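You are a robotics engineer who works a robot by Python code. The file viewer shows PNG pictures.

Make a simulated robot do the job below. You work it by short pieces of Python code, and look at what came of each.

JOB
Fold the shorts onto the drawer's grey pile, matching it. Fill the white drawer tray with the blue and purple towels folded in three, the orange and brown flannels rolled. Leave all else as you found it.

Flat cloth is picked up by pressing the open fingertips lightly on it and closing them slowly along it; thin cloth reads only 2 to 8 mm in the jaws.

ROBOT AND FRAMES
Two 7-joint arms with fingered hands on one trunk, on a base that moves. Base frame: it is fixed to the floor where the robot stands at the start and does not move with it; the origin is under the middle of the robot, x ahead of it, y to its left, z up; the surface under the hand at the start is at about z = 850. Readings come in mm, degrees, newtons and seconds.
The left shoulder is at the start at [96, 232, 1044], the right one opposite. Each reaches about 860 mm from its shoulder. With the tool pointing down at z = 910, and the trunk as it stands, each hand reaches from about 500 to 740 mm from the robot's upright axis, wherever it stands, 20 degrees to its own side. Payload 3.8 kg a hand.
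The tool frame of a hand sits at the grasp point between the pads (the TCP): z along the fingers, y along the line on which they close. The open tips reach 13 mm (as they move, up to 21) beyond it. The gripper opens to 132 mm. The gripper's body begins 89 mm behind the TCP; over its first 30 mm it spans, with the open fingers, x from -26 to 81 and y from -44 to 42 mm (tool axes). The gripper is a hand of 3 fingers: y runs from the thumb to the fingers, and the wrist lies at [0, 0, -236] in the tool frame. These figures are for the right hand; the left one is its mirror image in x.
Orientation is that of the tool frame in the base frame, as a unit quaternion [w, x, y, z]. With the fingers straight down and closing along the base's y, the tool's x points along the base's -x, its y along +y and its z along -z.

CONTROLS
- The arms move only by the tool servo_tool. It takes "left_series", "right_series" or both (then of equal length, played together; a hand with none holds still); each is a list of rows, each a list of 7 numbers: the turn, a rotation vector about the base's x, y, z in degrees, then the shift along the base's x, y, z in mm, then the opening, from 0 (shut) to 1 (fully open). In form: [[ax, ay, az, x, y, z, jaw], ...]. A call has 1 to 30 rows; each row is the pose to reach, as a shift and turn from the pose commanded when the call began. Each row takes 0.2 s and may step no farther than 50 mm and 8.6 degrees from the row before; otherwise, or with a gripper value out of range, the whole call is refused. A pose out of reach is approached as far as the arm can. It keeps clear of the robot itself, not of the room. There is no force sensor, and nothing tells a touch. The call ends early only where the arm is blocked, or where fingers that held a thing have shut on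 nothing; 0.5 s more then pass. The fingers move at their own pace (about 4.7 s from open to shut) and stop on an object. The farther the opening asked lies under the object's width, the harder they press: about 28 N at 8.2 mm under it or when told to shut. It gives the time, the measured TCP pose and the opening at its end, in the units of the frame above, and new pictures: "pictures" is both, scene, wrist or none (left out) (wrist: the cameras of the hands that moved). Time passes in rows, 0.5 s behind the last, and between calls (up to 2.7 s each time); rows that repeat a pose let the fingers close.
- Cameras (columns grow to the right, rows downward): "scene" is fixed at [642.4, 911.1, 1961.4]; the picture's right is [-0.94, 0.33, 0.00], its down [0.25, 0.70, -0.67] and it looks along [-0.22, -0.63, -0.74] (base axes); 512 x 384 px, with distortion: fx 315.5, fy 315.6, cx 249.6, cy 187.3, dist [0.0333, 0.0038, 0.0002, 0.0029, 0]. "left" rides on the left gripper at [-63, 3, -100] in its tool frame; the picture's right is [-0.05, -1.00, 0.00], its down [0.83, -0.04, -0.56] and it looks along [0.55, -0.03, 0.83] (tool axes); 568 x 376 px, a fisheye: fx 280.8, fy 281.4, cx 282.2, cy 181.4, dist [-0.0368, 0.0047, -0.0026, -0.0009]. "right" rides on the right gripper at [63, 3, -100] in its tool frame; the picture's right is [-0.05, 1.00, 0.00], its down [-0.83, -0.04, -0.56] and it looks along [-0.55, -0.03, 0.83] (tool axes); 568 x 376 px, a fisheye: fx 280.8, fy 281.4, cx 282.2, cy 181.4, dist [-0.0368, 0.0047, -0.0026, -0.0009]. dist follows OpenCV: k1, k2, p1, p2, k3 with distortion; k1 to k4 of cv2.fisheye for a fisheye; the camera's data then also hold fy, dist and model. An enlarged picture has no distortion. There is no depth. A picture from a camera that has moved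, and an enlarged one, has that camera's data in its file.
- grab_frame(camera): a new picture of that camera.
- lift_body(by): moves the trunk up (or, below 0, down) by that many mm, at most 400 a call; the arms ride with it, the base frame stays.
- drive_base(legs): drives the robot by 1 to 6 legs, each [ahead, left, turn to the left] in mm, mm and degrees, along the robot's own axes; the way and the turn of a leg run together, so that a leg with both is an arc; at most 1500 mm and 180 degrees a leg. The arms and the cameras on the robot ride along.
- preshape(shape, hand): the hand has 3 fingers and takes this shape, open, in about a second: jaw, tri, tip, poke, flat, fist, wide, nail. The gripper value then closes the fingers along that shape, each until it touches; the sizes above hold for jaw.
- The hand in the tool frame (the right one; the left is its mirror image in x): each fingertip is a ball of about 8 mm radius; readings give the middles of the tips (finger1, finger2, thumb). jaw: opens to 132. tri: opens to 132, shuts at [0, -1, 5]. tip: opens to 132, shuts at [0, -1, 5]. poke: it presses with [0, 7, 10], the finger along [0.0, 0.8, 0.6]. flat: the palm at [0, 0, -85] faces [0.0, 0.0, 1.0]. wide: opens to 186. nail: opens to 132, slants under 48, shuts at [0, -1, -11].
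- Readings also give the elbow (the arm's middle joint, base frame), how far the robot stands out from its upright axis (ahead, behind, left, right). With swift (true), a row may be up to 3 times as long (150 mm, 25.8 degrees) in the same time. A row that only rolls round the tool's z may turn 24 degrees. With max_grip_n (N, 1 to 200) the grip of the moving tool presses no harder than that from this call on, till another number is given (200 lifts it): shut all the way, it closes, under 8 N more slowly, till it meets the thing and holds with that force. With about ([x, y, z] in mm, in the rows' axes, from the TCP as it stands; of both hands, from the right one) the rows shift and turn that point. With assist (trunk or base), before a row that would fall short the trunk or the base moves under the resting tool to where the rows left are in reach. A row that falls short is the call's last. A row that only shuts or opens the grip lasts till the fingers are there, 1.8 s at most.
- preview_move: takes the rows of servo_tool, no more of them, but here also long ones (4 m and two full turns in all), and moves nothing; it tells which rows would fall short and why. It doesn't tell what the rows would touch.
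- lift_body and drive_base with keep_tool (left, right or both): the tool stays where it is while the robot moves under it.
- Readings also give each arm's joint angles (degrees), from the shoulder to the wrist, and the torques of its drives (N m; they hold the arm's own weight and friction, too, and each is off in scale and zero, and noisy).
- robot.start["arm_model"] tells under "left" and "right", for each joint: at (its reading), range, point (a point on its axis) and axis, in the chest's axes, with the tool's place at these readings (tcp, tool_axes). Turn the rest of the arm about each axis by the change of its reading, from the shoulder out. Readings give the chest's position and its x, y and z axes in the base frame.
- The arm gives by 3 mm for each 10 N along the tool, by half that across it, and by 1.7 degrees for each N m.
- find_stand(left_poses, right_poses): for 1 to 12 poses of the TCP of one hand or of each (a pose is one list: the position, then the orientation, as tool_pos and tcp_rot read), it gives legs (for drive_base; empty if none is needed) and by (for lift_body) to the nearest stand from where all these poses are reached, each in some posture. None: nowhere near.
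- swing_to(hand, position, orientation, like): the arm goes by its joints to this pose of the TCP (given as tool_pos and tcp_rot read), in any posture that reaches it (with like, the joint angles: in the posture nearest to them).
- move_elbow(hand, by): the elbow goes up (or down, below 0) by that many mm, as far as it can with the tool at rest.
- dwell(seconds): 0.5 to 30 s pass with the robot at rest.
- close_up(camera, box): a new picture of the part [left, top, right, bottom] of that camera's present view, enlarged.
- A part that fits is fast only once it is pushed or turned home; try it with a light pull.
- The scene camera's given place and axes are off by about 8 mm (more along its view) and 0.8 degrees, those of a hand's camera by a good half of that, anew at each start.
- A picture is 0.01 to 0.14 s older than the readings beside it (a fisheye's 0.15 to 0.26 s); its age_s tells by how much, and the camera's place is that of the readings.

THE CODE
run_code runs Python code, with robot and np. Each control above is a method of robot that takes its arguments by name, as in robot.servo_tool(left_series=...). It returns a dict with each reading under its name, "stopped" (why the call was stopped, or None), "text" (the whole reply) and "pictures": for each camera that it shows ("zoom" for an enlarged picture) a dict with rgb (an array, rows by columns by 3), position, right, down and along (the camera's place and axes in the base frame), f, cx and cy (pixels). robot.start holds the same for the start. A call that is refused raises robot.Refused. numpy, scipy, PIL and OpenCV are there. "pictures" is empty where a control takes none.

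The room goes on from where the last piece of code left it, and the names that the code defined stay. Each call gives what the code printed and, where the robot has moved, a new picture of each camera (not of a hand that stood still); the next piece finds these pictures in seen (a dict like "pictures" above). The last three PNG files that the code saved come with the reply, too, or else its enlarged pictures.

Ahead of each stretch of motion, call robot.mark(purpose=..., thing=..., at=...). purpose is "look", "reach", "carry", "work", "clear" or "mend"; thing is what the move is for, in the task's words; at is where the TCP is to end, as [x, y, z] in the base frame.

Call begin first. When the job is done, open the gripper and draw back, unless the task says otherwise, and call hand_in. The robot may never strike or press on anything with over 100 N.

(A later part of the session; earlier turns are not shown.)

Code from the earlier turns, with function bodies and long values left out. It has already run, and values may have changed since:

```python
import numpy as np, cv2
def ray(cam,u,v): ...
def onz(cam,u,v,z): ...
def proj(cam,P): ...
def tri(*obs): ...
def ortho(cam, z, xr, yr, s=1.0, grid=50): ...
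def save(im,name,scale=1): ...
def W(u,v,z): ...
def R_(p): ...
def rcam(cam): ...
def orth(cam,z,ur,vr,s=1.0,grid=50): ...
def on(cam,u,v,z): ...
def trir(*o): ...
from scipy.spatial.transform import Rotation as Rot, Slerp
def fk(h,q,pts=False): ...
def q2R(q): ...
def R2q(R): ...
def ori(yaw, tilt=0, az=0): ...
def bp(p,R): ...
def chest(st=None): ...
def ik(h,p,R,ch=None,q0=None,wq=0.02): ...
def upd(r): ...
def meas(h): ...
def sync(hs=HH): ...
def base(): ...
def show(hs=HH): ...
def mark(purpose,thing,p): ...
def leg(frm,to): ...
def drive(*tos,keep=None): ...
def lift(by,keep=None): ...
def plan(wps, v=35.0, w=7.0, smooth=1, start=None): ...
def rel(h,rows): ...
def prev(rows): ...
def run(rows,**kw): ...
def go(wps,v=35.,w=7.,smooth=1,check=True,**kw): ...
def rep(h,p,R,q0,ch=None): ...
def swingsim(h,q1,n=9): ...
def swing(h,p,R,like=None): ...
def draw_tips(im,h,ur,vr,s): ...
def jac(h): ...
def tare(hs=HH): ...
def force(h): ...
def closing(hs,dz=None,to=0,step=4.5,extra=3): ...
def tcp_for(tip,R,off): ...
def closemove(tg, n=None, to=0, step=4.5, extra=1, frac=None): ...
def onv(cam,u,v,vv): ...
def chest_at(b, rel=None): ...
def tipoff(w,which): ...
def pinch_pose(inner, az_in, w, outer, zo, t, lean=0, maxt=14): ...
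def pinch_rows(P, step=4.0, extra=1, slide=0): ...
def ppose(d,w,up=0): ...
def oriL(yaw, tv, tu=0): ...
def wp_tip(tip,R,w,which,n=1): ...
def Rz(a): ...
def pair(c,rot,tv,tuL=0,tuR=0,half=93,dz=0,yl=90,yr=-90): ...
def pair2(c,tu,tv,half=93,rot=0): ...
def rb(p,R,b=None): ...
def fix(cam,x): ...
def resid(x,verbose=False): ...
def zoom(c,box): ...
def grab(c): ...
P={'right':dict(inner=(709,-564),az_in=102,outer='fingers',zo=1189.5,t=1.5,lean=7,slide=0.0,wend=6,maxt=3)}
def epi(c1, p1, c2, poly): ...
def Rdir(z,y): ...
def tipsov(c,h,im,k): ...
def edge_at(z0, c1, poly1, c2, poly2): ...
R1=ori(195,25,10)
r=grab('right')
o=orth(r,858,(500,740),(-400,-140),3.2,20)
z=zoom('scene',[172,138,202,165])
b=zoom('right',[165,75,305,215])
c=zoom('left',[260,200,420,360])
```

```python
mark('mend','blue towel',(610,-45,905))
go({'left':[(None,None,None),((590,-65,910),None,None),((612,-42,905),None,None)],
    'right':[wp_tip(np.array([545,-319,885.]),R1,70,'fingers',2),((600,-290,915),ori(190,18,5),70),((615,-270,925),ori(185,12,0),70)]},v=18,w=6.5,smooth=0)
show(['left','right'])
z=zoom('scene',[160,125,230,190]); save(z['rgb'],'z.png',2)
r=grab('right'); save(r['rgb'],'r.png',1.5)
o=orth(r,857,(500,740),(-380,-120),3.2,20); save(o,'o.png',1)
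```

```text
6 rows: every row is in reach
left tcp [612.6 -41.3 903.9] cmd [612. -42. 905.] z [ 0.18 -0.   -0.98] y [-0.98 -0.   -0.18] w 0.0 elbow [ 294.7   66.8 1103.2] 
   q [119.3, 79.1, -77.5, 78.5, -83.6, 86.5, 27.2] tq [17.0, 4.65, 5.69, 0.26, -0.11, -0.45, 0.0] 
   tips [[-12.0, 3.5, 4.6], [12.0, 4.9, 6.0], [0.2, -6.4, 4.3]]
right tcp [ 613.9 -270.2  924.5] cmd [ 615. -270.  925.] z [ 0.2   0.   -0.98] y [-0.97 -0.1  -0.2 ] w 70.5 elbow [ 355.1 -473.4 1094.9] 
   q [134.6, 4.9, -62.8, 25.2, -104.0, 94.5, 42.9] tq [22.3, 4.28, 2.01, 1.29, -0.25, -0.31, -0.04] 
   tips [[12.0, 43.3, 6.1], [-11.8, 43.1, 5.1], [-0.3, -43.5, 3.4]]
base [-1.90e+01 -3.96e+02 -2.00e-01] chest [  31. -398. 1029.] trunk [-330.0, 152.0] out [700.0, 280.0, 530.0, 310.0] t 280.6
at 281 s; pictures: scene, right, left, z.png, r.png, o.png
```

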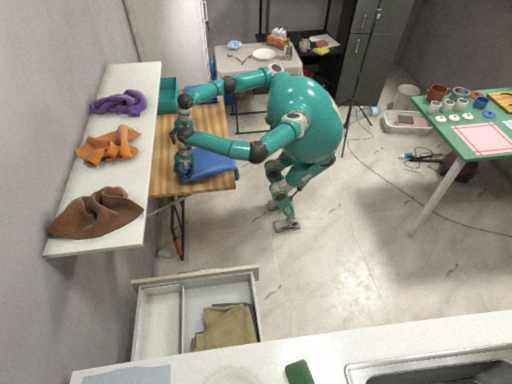

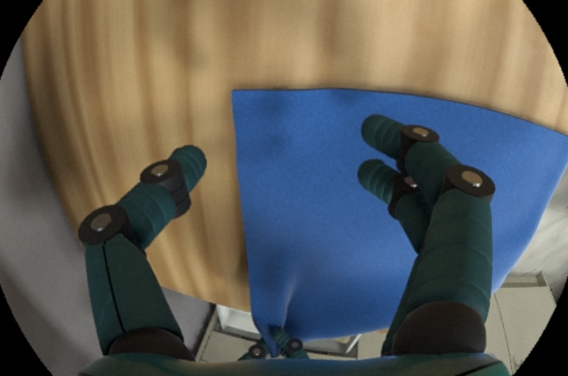

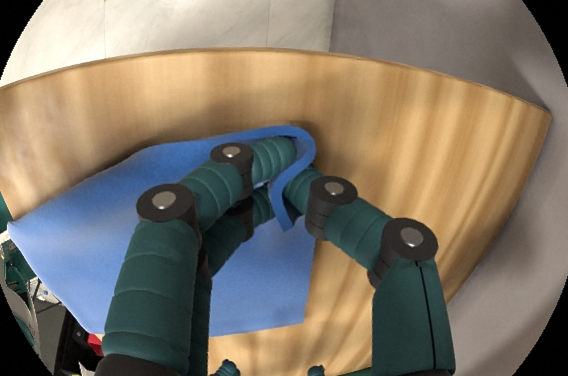

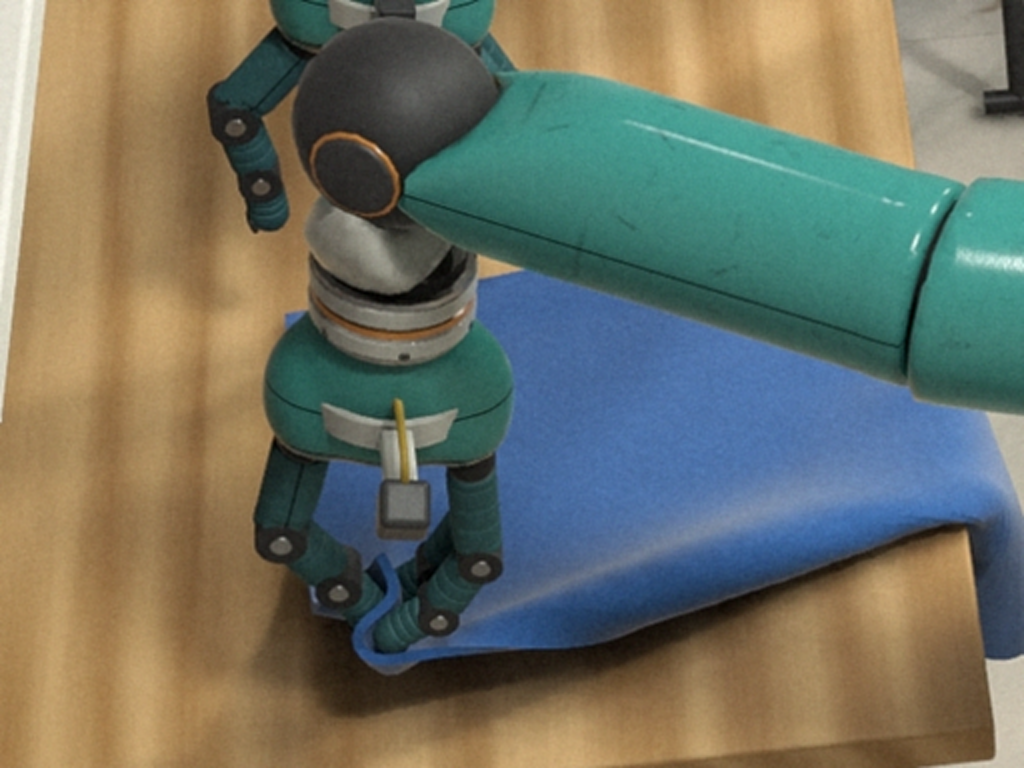

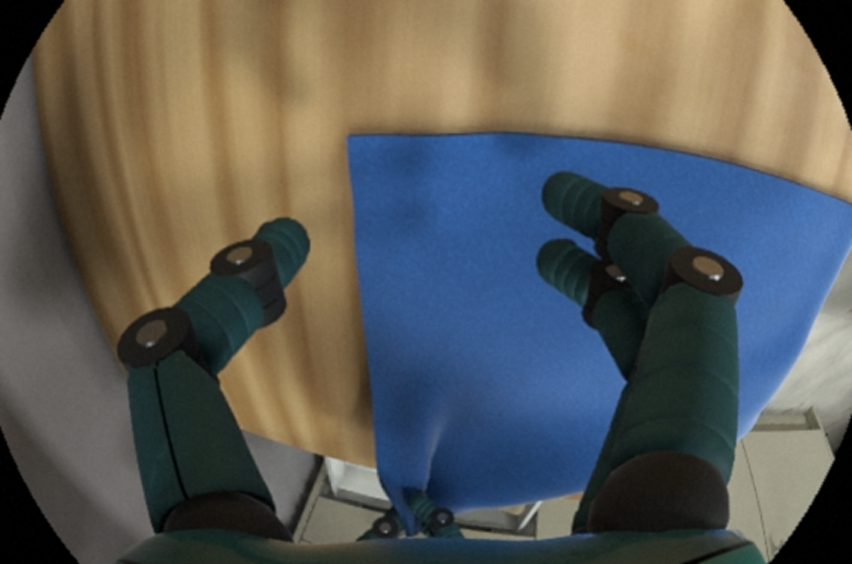

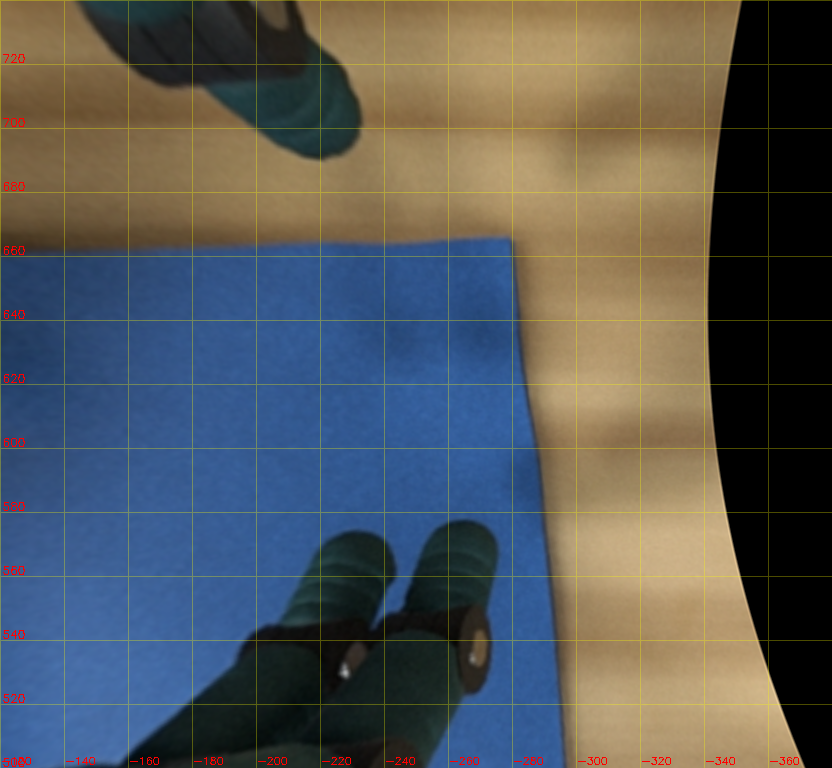

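```python
print(P)
import dis
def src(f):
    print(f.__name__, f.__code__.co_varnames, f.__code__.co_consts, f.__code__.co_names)
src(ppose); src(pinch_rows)
d=dict(inner=(610,-255),az_in=180,outer='thumb',zo=860.5,t=2,lean=0)
for w in [60,40,20,0]:
    try:
        out=ppose(d,w,0); p,R=out[0],out[1]
        print(w,np.round(p,1),np.round(p+R@tipoff(w,'thumb'),1),np.round(p+R@tipoff(w,'fingers'),1),out[2:])
    except Exception as e: print('err',e)
import linecache
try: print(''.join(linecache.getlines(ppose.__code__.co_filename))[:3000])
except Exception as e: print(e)
```

```text
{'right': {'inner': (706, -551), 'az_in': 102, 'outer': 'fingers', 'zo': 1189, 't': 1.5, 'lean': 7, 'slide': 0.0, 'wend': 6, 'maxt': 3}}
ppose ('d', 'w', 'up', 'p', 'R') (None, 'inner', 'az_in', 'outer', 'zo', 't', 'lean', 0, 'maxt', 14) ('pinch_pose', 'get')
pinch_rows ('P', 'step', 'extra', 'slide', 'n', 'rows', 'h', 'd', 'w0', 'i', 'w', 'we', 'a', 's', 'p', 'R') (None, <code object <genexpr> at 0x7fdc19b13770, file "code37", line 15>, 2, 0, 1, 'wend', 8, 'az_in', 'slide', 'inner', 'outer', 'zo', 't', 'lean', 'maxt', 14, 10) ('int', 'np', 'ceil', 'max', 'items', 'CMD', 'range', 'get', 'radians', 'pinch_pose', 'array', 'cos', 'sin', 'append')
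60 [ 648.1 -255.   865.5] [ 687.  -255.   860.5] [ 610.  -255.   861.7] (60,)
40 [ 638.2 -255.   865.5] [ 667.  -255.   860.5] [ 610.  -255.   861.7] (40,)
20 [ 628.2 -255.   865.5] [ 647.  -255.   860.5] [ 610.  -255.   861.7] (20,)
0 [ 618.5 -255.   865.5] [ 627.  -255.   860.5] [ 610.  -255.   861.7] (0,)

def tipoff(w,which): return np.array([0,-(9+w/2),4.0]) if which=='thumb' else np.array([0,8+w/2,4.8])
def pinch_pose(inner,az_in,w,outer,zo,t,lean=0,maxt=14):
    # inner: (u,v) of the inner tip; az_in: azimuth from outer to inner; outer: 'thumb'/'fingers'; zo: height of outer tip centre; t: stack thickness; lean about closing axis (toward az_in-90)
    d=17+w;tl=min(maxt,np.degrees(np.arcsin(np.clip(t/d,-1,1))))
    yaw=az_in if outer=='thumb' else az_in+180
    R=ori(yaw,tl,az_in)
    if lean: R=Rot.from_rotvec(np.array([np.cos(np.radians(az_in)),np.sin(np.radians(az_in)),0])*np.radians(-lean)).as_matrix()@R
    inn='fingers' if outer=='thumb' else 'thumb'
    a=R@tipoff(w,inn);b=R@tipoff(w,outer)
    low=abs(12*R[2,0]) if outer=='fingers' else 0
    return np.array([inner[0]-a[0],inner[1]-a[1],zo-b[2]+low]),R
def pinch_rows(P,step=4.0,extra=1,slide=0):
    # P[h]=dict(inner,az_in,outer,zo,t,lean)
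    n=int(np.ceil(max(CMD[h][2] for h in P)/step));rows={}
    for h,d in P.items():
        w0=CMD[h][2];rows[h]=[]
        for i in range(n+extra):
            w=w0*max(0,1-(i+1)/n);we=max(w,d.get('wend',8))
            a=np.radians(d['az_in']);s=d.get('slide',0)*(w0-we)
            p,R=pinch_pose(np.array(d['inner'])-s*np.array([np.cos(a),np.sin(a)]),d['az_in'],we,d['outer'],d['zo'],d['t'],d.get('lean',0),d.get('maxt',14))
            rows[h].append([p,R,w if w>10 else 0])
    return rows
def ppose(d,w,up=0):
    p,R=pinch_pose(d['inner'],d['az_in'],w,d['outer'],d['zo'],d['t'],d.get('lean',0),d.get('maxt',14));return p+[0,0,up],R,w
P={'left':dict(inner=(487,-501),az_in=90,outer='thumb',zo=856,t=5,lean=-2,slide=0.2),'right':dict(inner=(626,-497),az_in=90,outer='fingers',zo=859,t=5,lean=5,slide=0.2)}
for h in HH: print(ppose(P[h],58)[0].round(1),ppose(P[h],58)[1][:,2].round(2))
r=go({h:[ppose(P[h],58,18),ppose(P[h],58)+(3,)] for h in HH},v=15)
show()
at 281 s; pictures: none, as the robot has not moved
```

```python
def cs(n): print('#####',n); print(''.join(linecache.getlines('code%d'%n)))
for f in [go,closing,drive,pair]: print(f.__code__.co_filename)
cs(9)
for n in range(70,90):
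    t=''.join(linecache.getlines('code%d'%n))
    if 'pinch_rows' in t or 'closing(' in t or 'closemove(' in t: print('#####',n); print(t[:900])
```

```text
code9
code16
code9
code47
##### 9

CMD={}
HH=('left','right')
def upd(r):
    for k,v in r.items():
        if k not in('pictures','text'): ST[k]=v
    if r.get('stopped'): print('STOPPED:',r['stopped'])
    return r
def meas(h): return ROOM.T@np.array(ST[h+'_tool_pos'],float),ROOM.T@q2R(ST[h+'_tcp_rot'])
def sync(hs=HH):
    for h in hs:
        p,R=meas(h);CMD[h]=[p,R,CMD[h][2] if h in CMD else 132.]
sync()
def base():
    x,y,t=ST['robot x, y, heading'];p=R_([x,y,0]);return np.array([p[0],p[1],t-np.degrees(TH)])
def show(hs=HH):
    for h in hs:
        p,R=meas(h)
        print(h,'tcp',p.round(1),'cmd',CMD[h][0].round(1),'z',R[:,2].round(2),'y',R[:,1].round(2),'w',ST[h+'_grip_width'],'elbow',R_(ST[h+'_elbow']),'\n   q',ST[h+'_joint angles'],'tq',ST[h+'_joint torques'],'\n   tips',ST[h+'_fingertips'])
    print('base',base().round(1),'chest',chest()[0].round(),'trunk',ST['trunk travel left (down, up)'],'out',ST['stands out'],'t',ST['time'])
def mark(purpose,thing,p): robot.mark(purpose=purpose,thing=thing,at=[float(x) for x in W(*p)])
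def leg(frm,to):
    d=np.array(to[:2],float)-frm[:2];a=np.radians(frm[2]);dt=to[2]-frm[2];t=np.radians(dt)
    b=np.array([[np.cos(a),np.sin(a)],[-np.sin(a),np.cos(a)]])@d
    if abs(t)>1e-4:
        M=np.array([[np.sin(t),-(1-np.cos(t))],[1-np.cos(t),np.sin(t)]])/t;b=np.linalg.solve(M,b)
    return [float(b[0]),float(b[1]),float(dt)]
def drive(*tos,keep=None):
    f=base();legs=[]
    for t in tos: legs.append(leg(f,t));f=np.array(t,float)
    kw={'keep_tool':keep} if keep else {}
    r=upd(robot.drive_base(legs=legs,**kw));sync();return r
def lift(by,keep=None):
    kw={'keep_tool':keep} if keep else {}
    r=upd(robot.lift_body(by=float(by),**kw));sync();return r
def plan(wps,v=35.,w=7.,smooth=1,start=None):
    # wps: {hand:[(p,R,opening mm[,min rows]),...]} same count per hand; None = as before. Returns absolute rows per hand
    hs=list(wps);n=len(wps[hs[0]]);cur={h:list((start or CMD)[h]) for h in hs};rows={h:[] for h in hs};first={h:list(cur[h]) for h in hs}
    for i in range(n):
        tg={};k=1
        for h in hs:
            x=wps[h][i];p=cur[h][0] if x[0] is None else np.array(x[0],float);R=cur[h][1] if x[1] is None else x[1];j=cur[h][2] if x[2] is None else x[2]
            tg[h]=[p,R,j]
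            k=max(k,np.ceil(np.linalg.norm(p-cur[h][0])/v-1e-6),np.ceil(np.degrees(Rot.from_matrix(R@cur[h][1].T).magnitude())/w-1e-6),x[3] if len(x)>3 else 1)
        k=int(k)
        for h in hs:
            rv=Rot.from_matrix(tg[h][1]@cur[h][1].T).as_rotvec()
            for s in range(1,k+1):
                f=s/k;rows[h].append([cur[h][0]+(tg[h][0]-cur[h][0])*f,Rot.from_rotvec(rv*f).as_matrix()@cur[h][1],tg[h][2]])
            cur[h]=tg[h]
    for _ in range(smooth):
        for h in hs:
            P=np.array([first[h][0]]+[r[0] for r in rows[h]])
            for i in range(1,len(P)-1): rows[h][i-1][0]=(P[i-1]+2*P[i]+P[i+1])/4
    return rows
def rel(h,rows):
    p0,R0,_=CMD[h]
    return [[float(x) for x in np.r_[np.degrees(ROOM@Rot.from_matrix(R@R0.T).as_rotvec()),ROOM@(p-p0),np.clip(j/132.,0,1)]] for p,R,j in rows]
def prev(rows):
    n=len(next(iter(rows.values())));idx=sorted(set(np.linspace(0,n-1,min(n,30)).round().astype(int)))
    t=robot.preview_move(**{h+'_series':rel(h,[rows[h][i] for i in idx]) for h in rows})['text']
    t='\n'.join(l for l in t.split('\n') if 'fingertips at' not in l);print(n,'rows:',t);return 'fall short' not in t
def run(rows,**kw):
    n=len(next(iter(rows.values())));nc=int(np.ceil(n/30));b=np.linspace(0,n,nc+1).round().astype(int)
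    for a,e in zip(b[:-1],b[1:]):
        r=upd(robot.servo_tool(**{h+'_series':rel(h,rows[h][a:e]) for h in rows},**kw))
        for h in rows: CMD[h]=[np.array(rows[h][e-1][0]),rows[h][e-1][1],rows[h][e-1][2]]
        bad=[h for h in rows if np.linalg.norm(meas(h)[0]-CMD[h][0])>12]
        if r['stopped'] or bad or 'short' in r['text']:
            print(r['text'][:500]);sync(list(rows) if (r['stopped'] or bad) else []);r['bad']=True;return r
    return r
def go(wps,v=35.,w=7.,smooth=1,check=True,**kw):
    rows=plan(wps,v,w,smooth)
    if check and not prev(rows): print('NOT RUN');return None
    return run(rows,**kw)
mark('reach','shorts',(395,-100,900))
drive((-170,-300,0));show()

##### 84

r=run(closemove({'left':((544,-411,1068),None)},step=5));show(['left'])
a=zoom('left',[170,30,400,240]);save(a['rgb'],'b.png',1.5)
at 281 s; pictures: none, as the robot has not moved
```

```python
mark('reach','blue towel',(646,-254,866))
drive((45,-310,0),keep='both')
P={'right':dict(inner=(611,-254),az_in=181,outer='thumb',zo=860.5,t=3,lean=0,slide=0.0,wend=6,maxt=4)}
go({'right':[ppose(P['right'],56,22),ppose(P['right'],56,0)+(4,)]},v=18)
show(['right']); 
r=grab('right'); save(r['rgb'],'r.png',1.5)
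```

```text
7 rows: every row is in reach
right tcp [ 647.1 -253.6  867.7] cmd [ 647.2 -253.4  866. ] z [-0.04 -0.   -1.  ] y [-1.   -0.02  0.04] w 55.5 elbow [ 456.1 -469.7 1058.9] 
   q [124.5, 18.7, -65.4, 44.8, -93.1, 100.7, 52.2] tq [21.98, 2.73, 2.66, 0.74, -0.08, -0.2, -0.11] 
   tips [[12.1, 36.3, 5.3], [-11.8, 35.2, 6.0], [-0.2, -36.2, 3.6]]
base [ 4.370e+01 -3.114e+02 -1.000e-01] chest [  94. -311. 1029.] trunk [-330.0, 151.0] out [680.0, 280.0, 540.0, 310.0] t 285.9
at 286 s; pictures: scene, right, r.png
```

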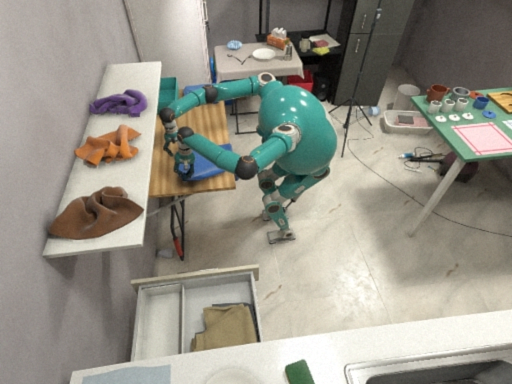

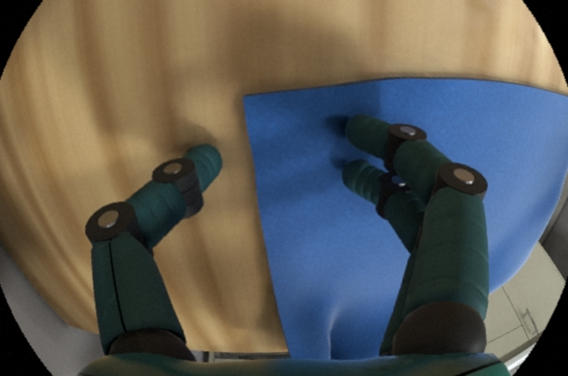

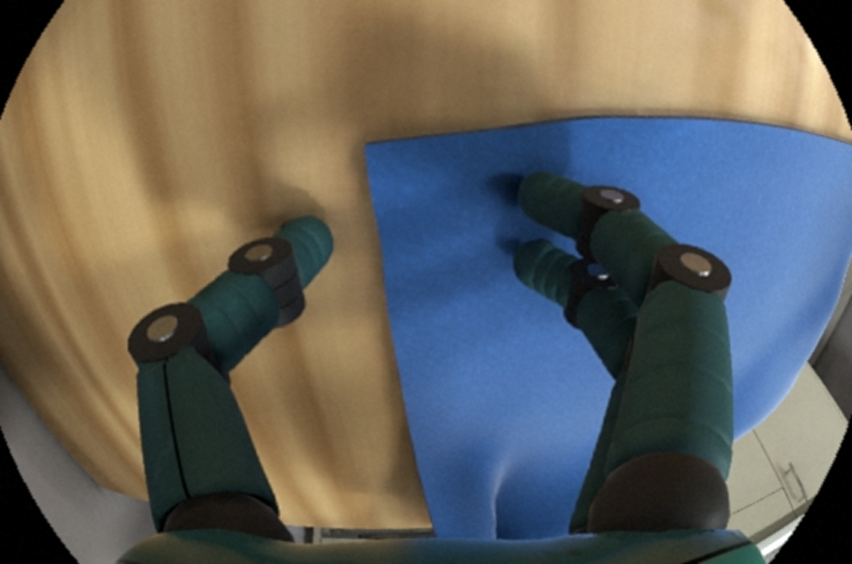

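```python
mark('reach','blue towel',(622,-254,866))
run(pinch_rows(P,step=4.5,extra=2))
show(['right'])
b=zoom('right',[190,60,390,260]); save(b['rgb'],'b.png',1.5)
```

```text
right tcp [ 622.6 -253.8  866.4] cmd [ 622.3 -253.8  865.3] z [-0.06  0.   -1.  ] y [-1.   -0.02  0.06] w 12.0 elbow [ 459.9 -489.3 1053.1] 
   q [122.7, 21.9, -64.5, 54.1, -91.5, 101.9, 58.3] tq [21.28, 2.23, 3.57, 1.01, 0.23, 0.15, -0.06] 
   tips [[11.3, 9.4, 2.8], [-11.9, 9.4, 2.0], [-0.2, -6.3, 1.0]]
base [ 4.370e+01 -3.114e+02 -1.000e-01] chest [  94. -311. 1029.] trunk [-330.0, 151.0] out [650.0, 280.0, 540.0, 300.0] t 289.0
at 289 s; pictures: scene, right, b.png
```

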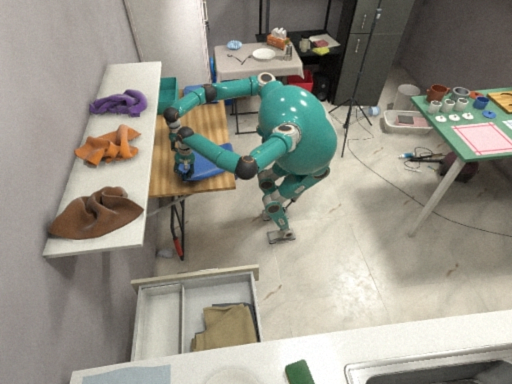

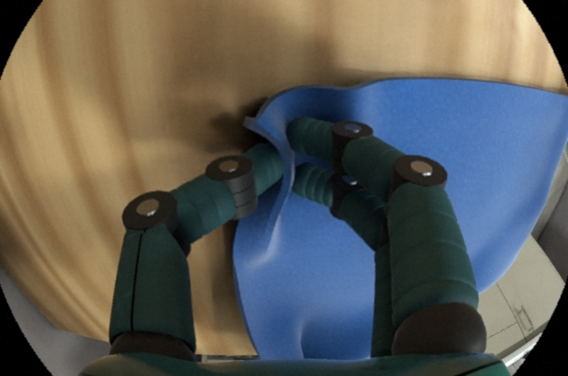

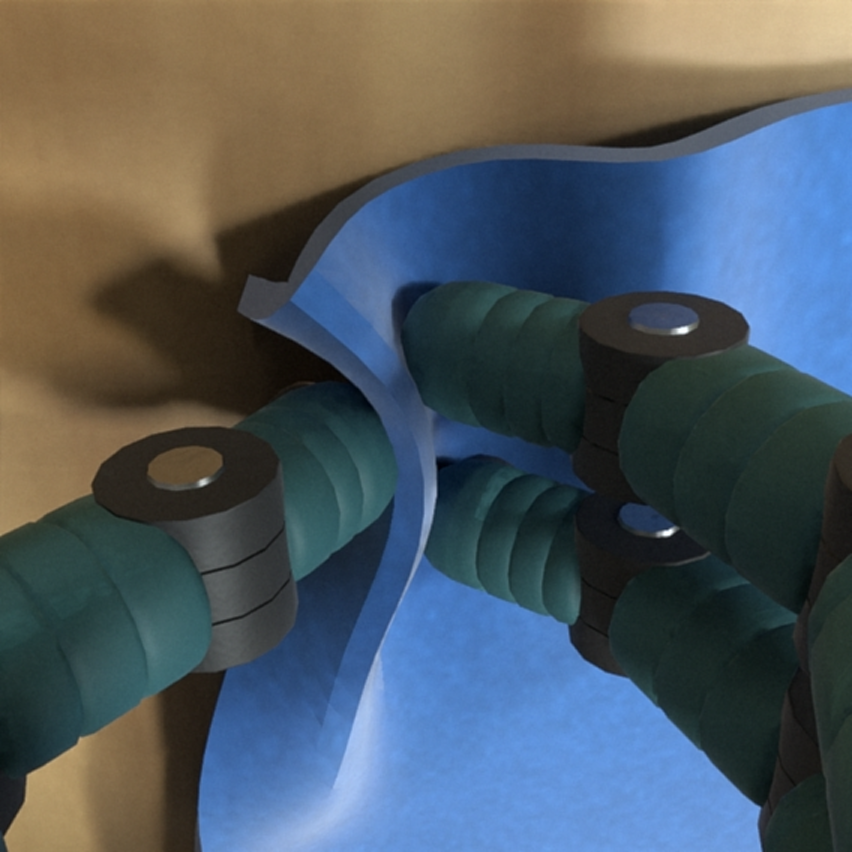

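```python
mark('work','blue towel',(470,-403,1050))
def two(u,vc,z,tilt,half=103,dl=(0,0,0),dr=(0,0,0),tv=0):
    RL=Rot.from_rotvec([np.radians(-tv),0,0]).as_matrix()@ori(180,tilt,0)
    RR=Rot.from_rotvec([np.radians(tv),0,0]).as_matrix()@ori(180,tilt,0)
    return (np.array([u,vc+half,z])+dl,RL,None),(np.array([u,vc-half,z])+dr,RR,None)
def go2(ws,**kw):
    return go({'left':[w[0] for w in ws],'right':[w[1] for w in ws]},**kw)
r=go2([(((615,-47,915),ori(180,10,0),None),((620,-253,895),ori(180,3,0),None)),two(590,-185,960,15,dr=(0,0,8)),two(530,-255,1020,28,dr=(0,0,12)),two(470,-300,1045,35,dr=(0,0,15))],v=28)
show()
z=zoom('scene',[165,100,265,195]); save(z['rgb'],'z.png',2)
r=grab('right'); save(r['rgb'],'r.png',1.5)
l=grab('left'); save(l['rgb'],'l.png',1.5)
```

```text
14 rows: every row is in reach
left tcp [ 470.1 -197.3 1044.8] cmd [ 470. -197. 1045.] z [ 0.57  0.   -0.82] y [-0.82  0.   -0.57] w 0.0 elbow [ 360.1   97.7 1200. ] 
   q [145.4, 70.4, -66.3, 133.3, -83.1, 98.3, 95.3] tq [12.3, 1.42, 4.05, -2.76, -0.43, -0.27, -0.08] 
   tips [[-12.0, 3.5, 4.6], [12.0, 4.9, 6.0], [0.2, -6.4, 4.3]]
right tcp [ 469.8 -403.2 1059.6] cmd [ 470. -403. 1060.] z [ 0.57  0.   -0.82] y [-0.82  0.   -0.57] w 10.5 elbow [ 382.3 -693.  1196.9] 
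   q [143.3, 64.4, -60.9, 129.6, -83.5, 103.6, 97.4] tq [13.47, 0.51, 3.55, -3.96, -0.51, 0.22, -0.13] 
   tips [[11.3, 9.4, 2.8], [-11.9, 9.4, 2.0], [0.6, -8.2, 1.2]]
base [ 4.360e+01 -3.114e+02 -1.000e-01] chest [  94. -311. 1030.] trunk [-330.0, 151.0] out [450.0, 280.0, 480.0, 450.0] t 292.3
at 293 s; pictures: scene, right, left, z.png, r.png, l.png
```

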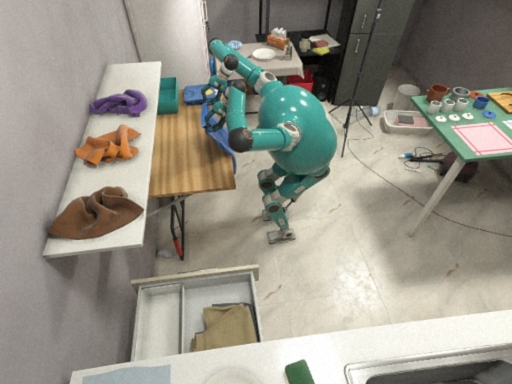

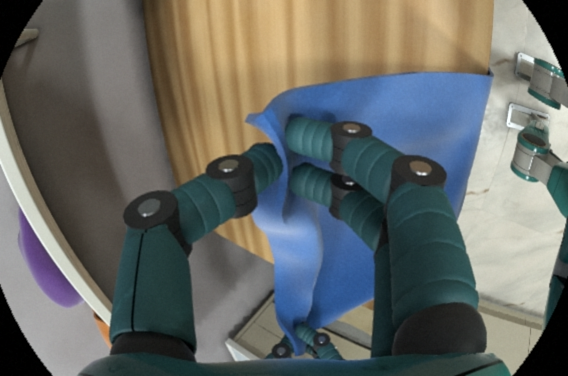

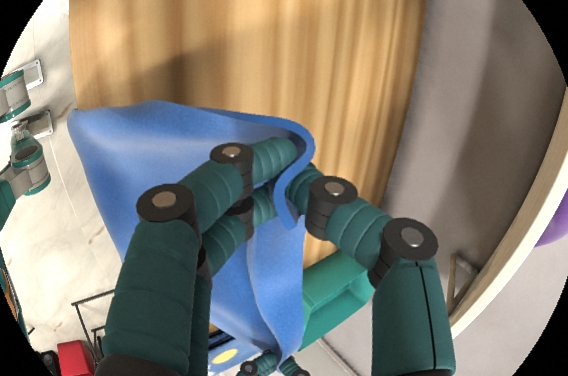

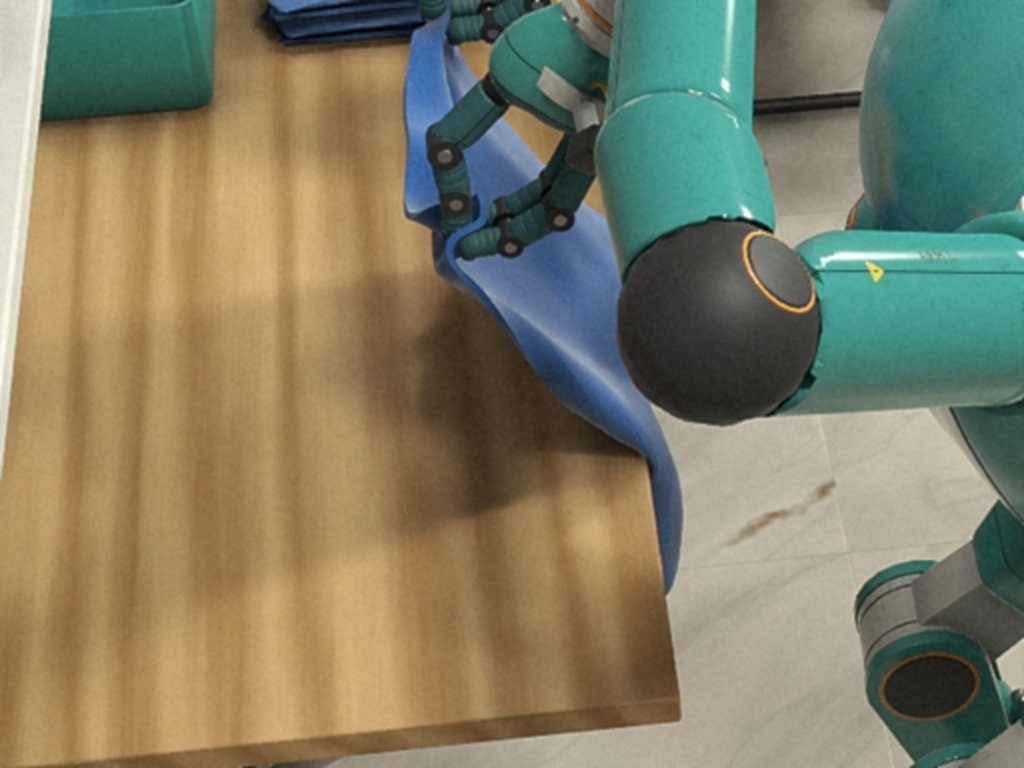

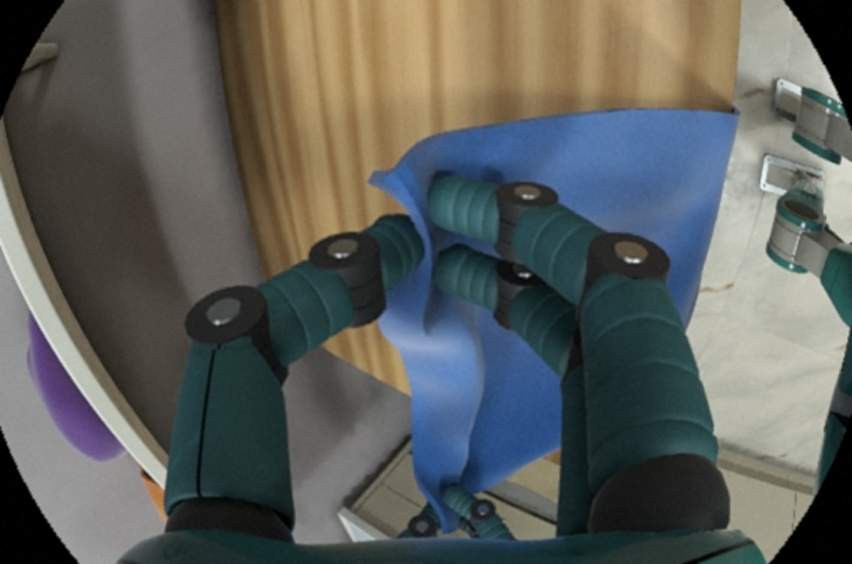

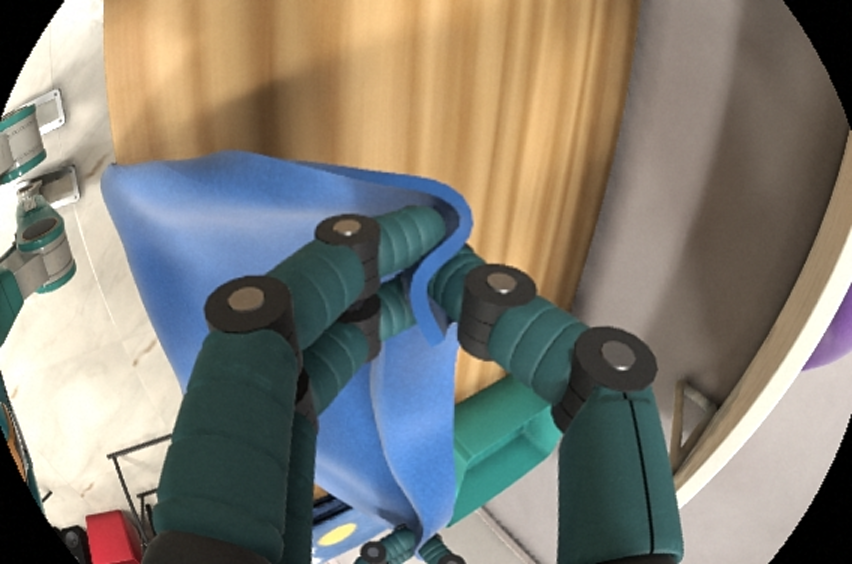

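```python
print(on(r,737/1.5,112/1.5,852),on(l,108/1.5,167/1.5,855),on(z,645/2,455/2,853))
c=zoom('left',[40,70,200,200]); save(c['rgb'],'c.png',1.5)
z=zoom('scene',[205,135,250,180]); save(z['rgb'],'z.png',2)
```

```text
[ 372.6 -426.6  852. ] [ 367.3 -194.1  855. ] [ 377.7 -199.6  853. ]
at 294 s; pictures: c.png, z.png
```

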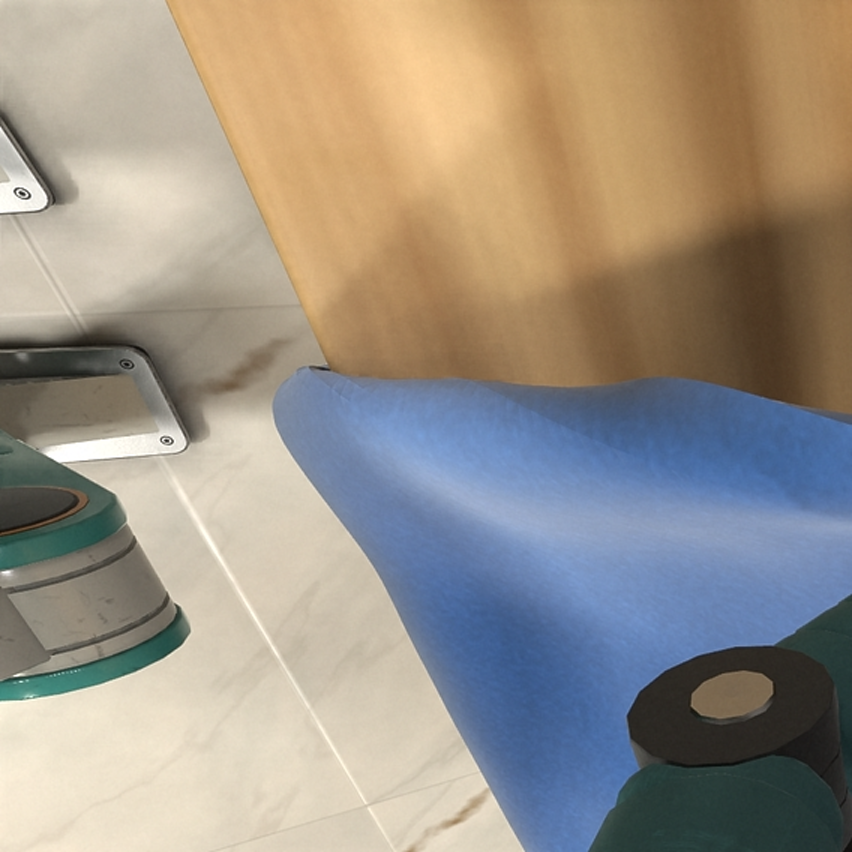

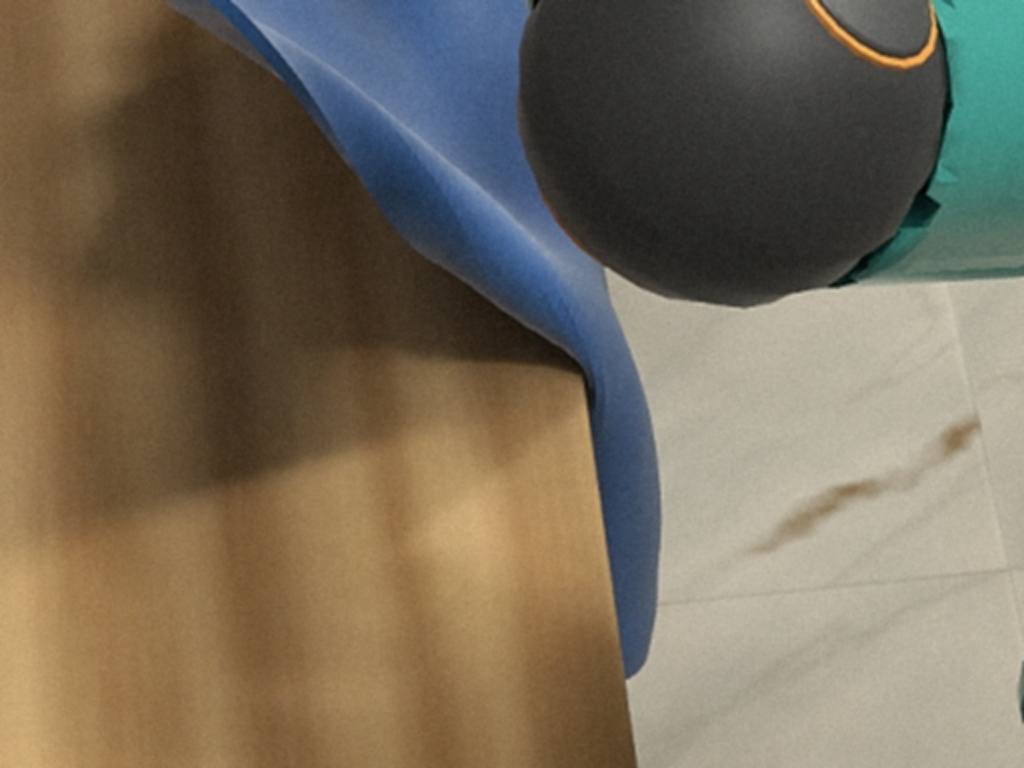

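```python
mark('work','blue towel',(330,-403,1060))
drive((-100,-311,0))
upd(robot.dwell(seconds=1.0))
show()
z=zoom('scene',[190,105,290,200]); save(z['rgb'],'z.png',2)
r=grab('right'); save(r['rgb'],'r.png',1.5)
l=grab('left'); save(l['rgb'],'l.png',1.5)
```

```text
left tcp [ 326.5 -197.  1044.8] cmd [ 326.2 -197.  1045.1] z [ 0.57 -0.   -0.82] y [-0.82  0.   -0.57] w 0.0 elbow [ 216.4   98.9 1200. ] 
   q [145.4, 70.5, -66.3, 133.6, -83.5, 98.2, 95.4] tq [12.45, 0.47, 3.6, -2.56, -0.5, -0.24, -0.11] 
   tips [[-12.0, 3.5, 4.6], [12.0, 4.9, 6.0], [0.2, -6.4, 4.3]]
right tcp [ 326.2 -402.7 1059.9] cmd [ 326.  -402.8 1060.2] z [ 0.57 -0.   -0.82] y [-0.82  0.   -0.57] w 10.5 elbow [ 238.7 -692.8 1196.9] 
   q [143.4, 64.3, -61.0, 129.5, -83.5, 103.7, 97.4] tq [13.58, 0.71, 3.7, -3.94, -0.59, 0.09, -0.06] 
   tips [[11.3, 9.4, 2.8], [-11.9, 9.4, 2.0], [0.6, -8.2, 1.2]]
base [ -98.8 -310.4    0. ] chest [ -50. -311. 1030.] trunk [-330.0, 151.0] out [450.0, 280.0, 480.0, 450.0] t 297.0
at 298 s; pictures: scene, right, left, z.png, r.png, l.png
```

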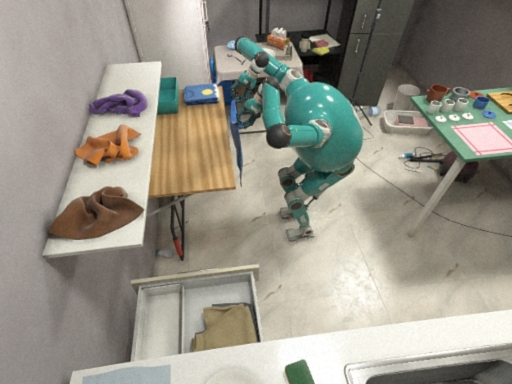

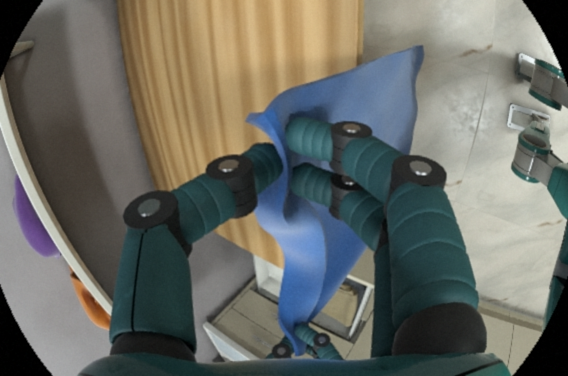

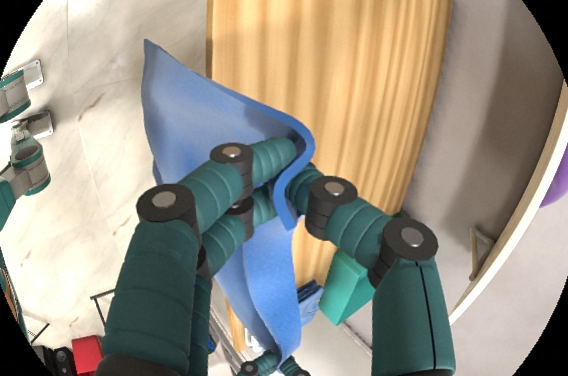

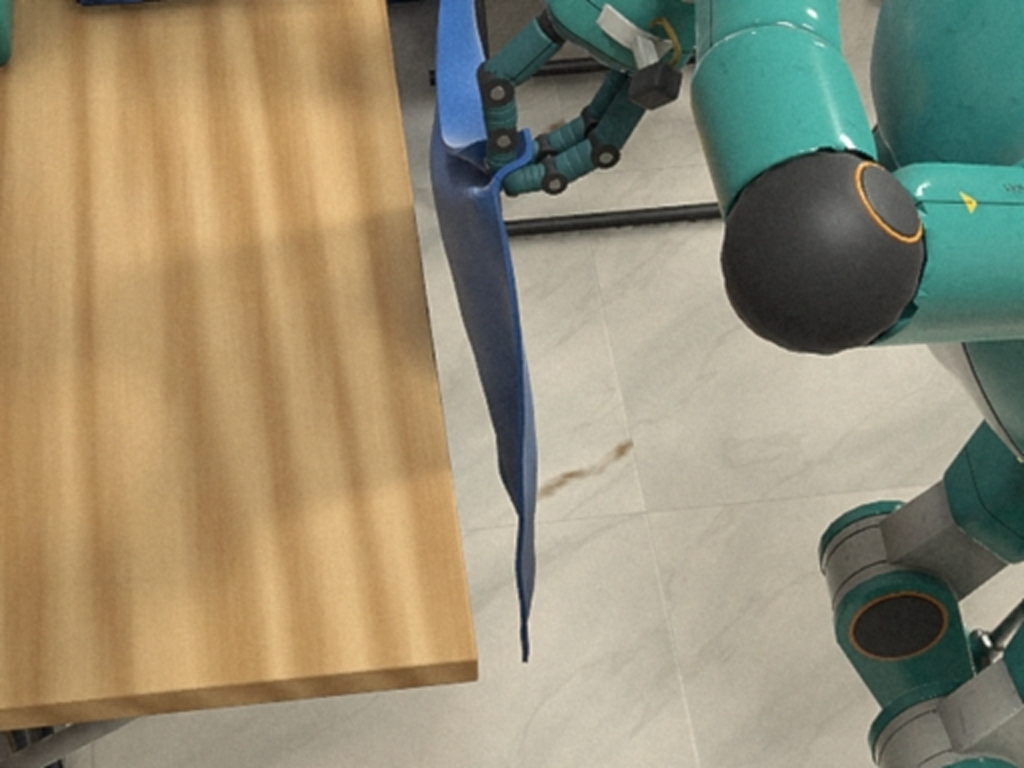

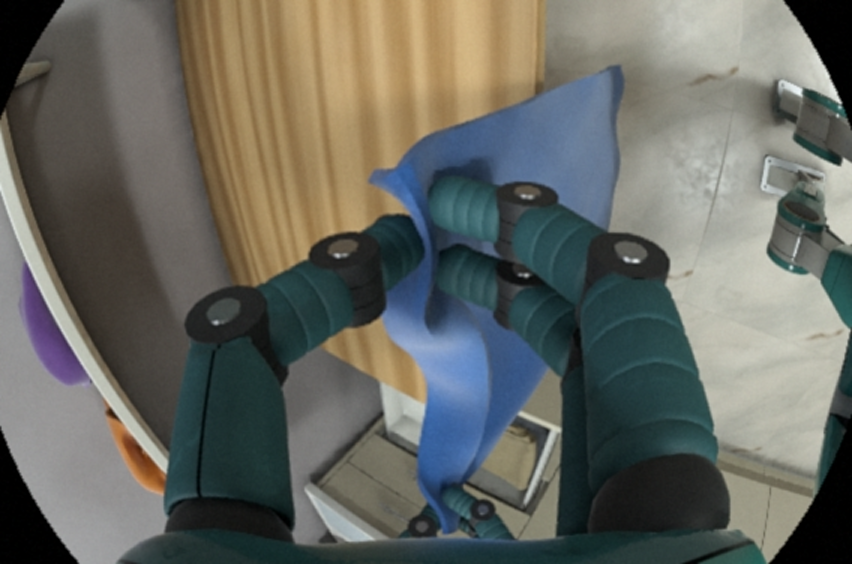

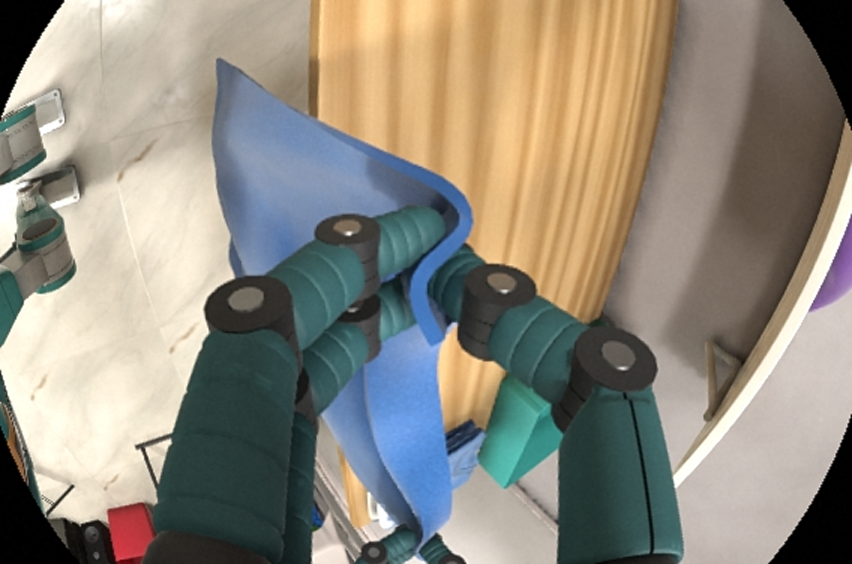

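```python
print('A',trir((l,219/1.5,60/1.5),(z,525/2,660/2)))
def onu(cam,px,py,u):
    a=on(cam,px,py,900);b=on(cam,px,py,600);f=(u-a[0])/(b[0]-a[0]);return a+(b-a)*f
for zz in [650,670,690,710]: print(zz,'D',on(r,620/1.5,67/1.5,zz),'A',on(l,219/1.5,60/1.5,zz),on(z,525/2,660/2,zz))
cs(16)
```

```text
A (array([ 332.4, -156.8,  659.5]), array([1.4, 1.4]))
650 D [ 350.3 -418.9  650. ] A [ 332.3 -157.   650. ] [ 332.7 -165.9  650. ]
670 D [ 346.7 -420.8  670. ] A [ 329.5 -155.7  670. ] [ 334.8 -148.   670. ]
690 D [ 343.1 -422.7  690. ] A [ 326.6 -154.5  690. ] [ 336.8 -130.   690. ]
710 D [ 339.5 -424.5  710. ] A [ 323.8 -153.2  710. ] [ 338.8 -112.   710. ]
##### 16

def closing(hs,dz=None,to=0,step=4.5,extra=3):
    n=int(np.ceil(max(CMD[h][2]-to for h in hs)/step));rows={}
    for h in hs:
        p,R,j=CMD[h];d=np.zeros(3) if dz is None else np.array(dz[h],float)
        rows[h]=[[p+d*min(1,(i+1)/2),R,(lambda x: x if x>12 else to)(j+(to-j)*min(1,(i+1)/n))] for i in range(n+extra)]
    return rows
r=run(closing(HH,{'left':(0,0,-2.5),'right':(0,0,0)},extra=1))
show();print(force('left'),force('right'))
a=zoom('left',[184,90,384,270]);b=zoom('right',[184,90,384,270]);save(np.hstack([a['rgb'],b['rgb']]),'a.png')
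at 298 s; pictures: none, as the robot has not moved
```

```python
mark('work','blue towel',(660,-403,1000))
drive((45,-311,0))
r=go2([two(540,-300,1030,40,dr=(-8,0,-10)),two(660,-300,1005,45,dr=(-14,0,-12))],v=25)
show()
z=zoom('scene',[150,105,250,200]); save(z['rgb'],'z.png',2)
r=grab('right'); l=grab('left')
save(np.hstack([r['rgb'],l['rgb']]),'r.png',1.2)
o=np.hstack([orth(l,855,(330,750),(-480,-100),1.6,50),orth(r,855,(330,750),(-480,-100),1.6,50)]); save(o,'o.png',1)
```

```text
8 rows: every row is in reach
left tcp [ 660.  -196.6 1005. ] cmd [ 660. -197. 1005.] z [ 0.71  0.   -0.71] y [-0.71 -0.   -0.71] w 0.0 elbow [ 399.    85.6 1145. ] 
   q [132.2, 65.5, -76.5, 112.4, -113.2, 83.2, 78.5] tq [16.22, 2.91, 5.49, -1.33, -0.69, -0.43, 0.01] 
   tips [[-12.0, 3.5, 4.6], [12.0, 4.9, 6.0], [0.2, -6.4, 4.3]]
right tcp [ 645.8 -403.   992.9] cmd [ 646. -403.  993.] z [ 0.71 -0.   -0.71] y [-0.71 -0.   -0.71] w 10.5 elbow [ 412.  -693.5 1135.9] 
   q [130.1, 62.2, -74.3, 114.7, -115.4, 86.9, 82.6] tq [17.09, 2.2, 5.11, -1.68, -0.85, -0.26, -0.02] 
   tips [[11.3, 9.4, 2.8], [-11.9, 9.4, 2.0], [0.6, -8.2, 1.2]]
base [ 4.300e+01 -3.114e+02  3.000e-01] chest [  94. -311. 1031.] trunk [-330.0, 151.0] out [630.0, 280.0, 460.0, 440.0] t 301.9
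at 302 s; pictures: scene, right, left, z.png, r.png, o.png
```

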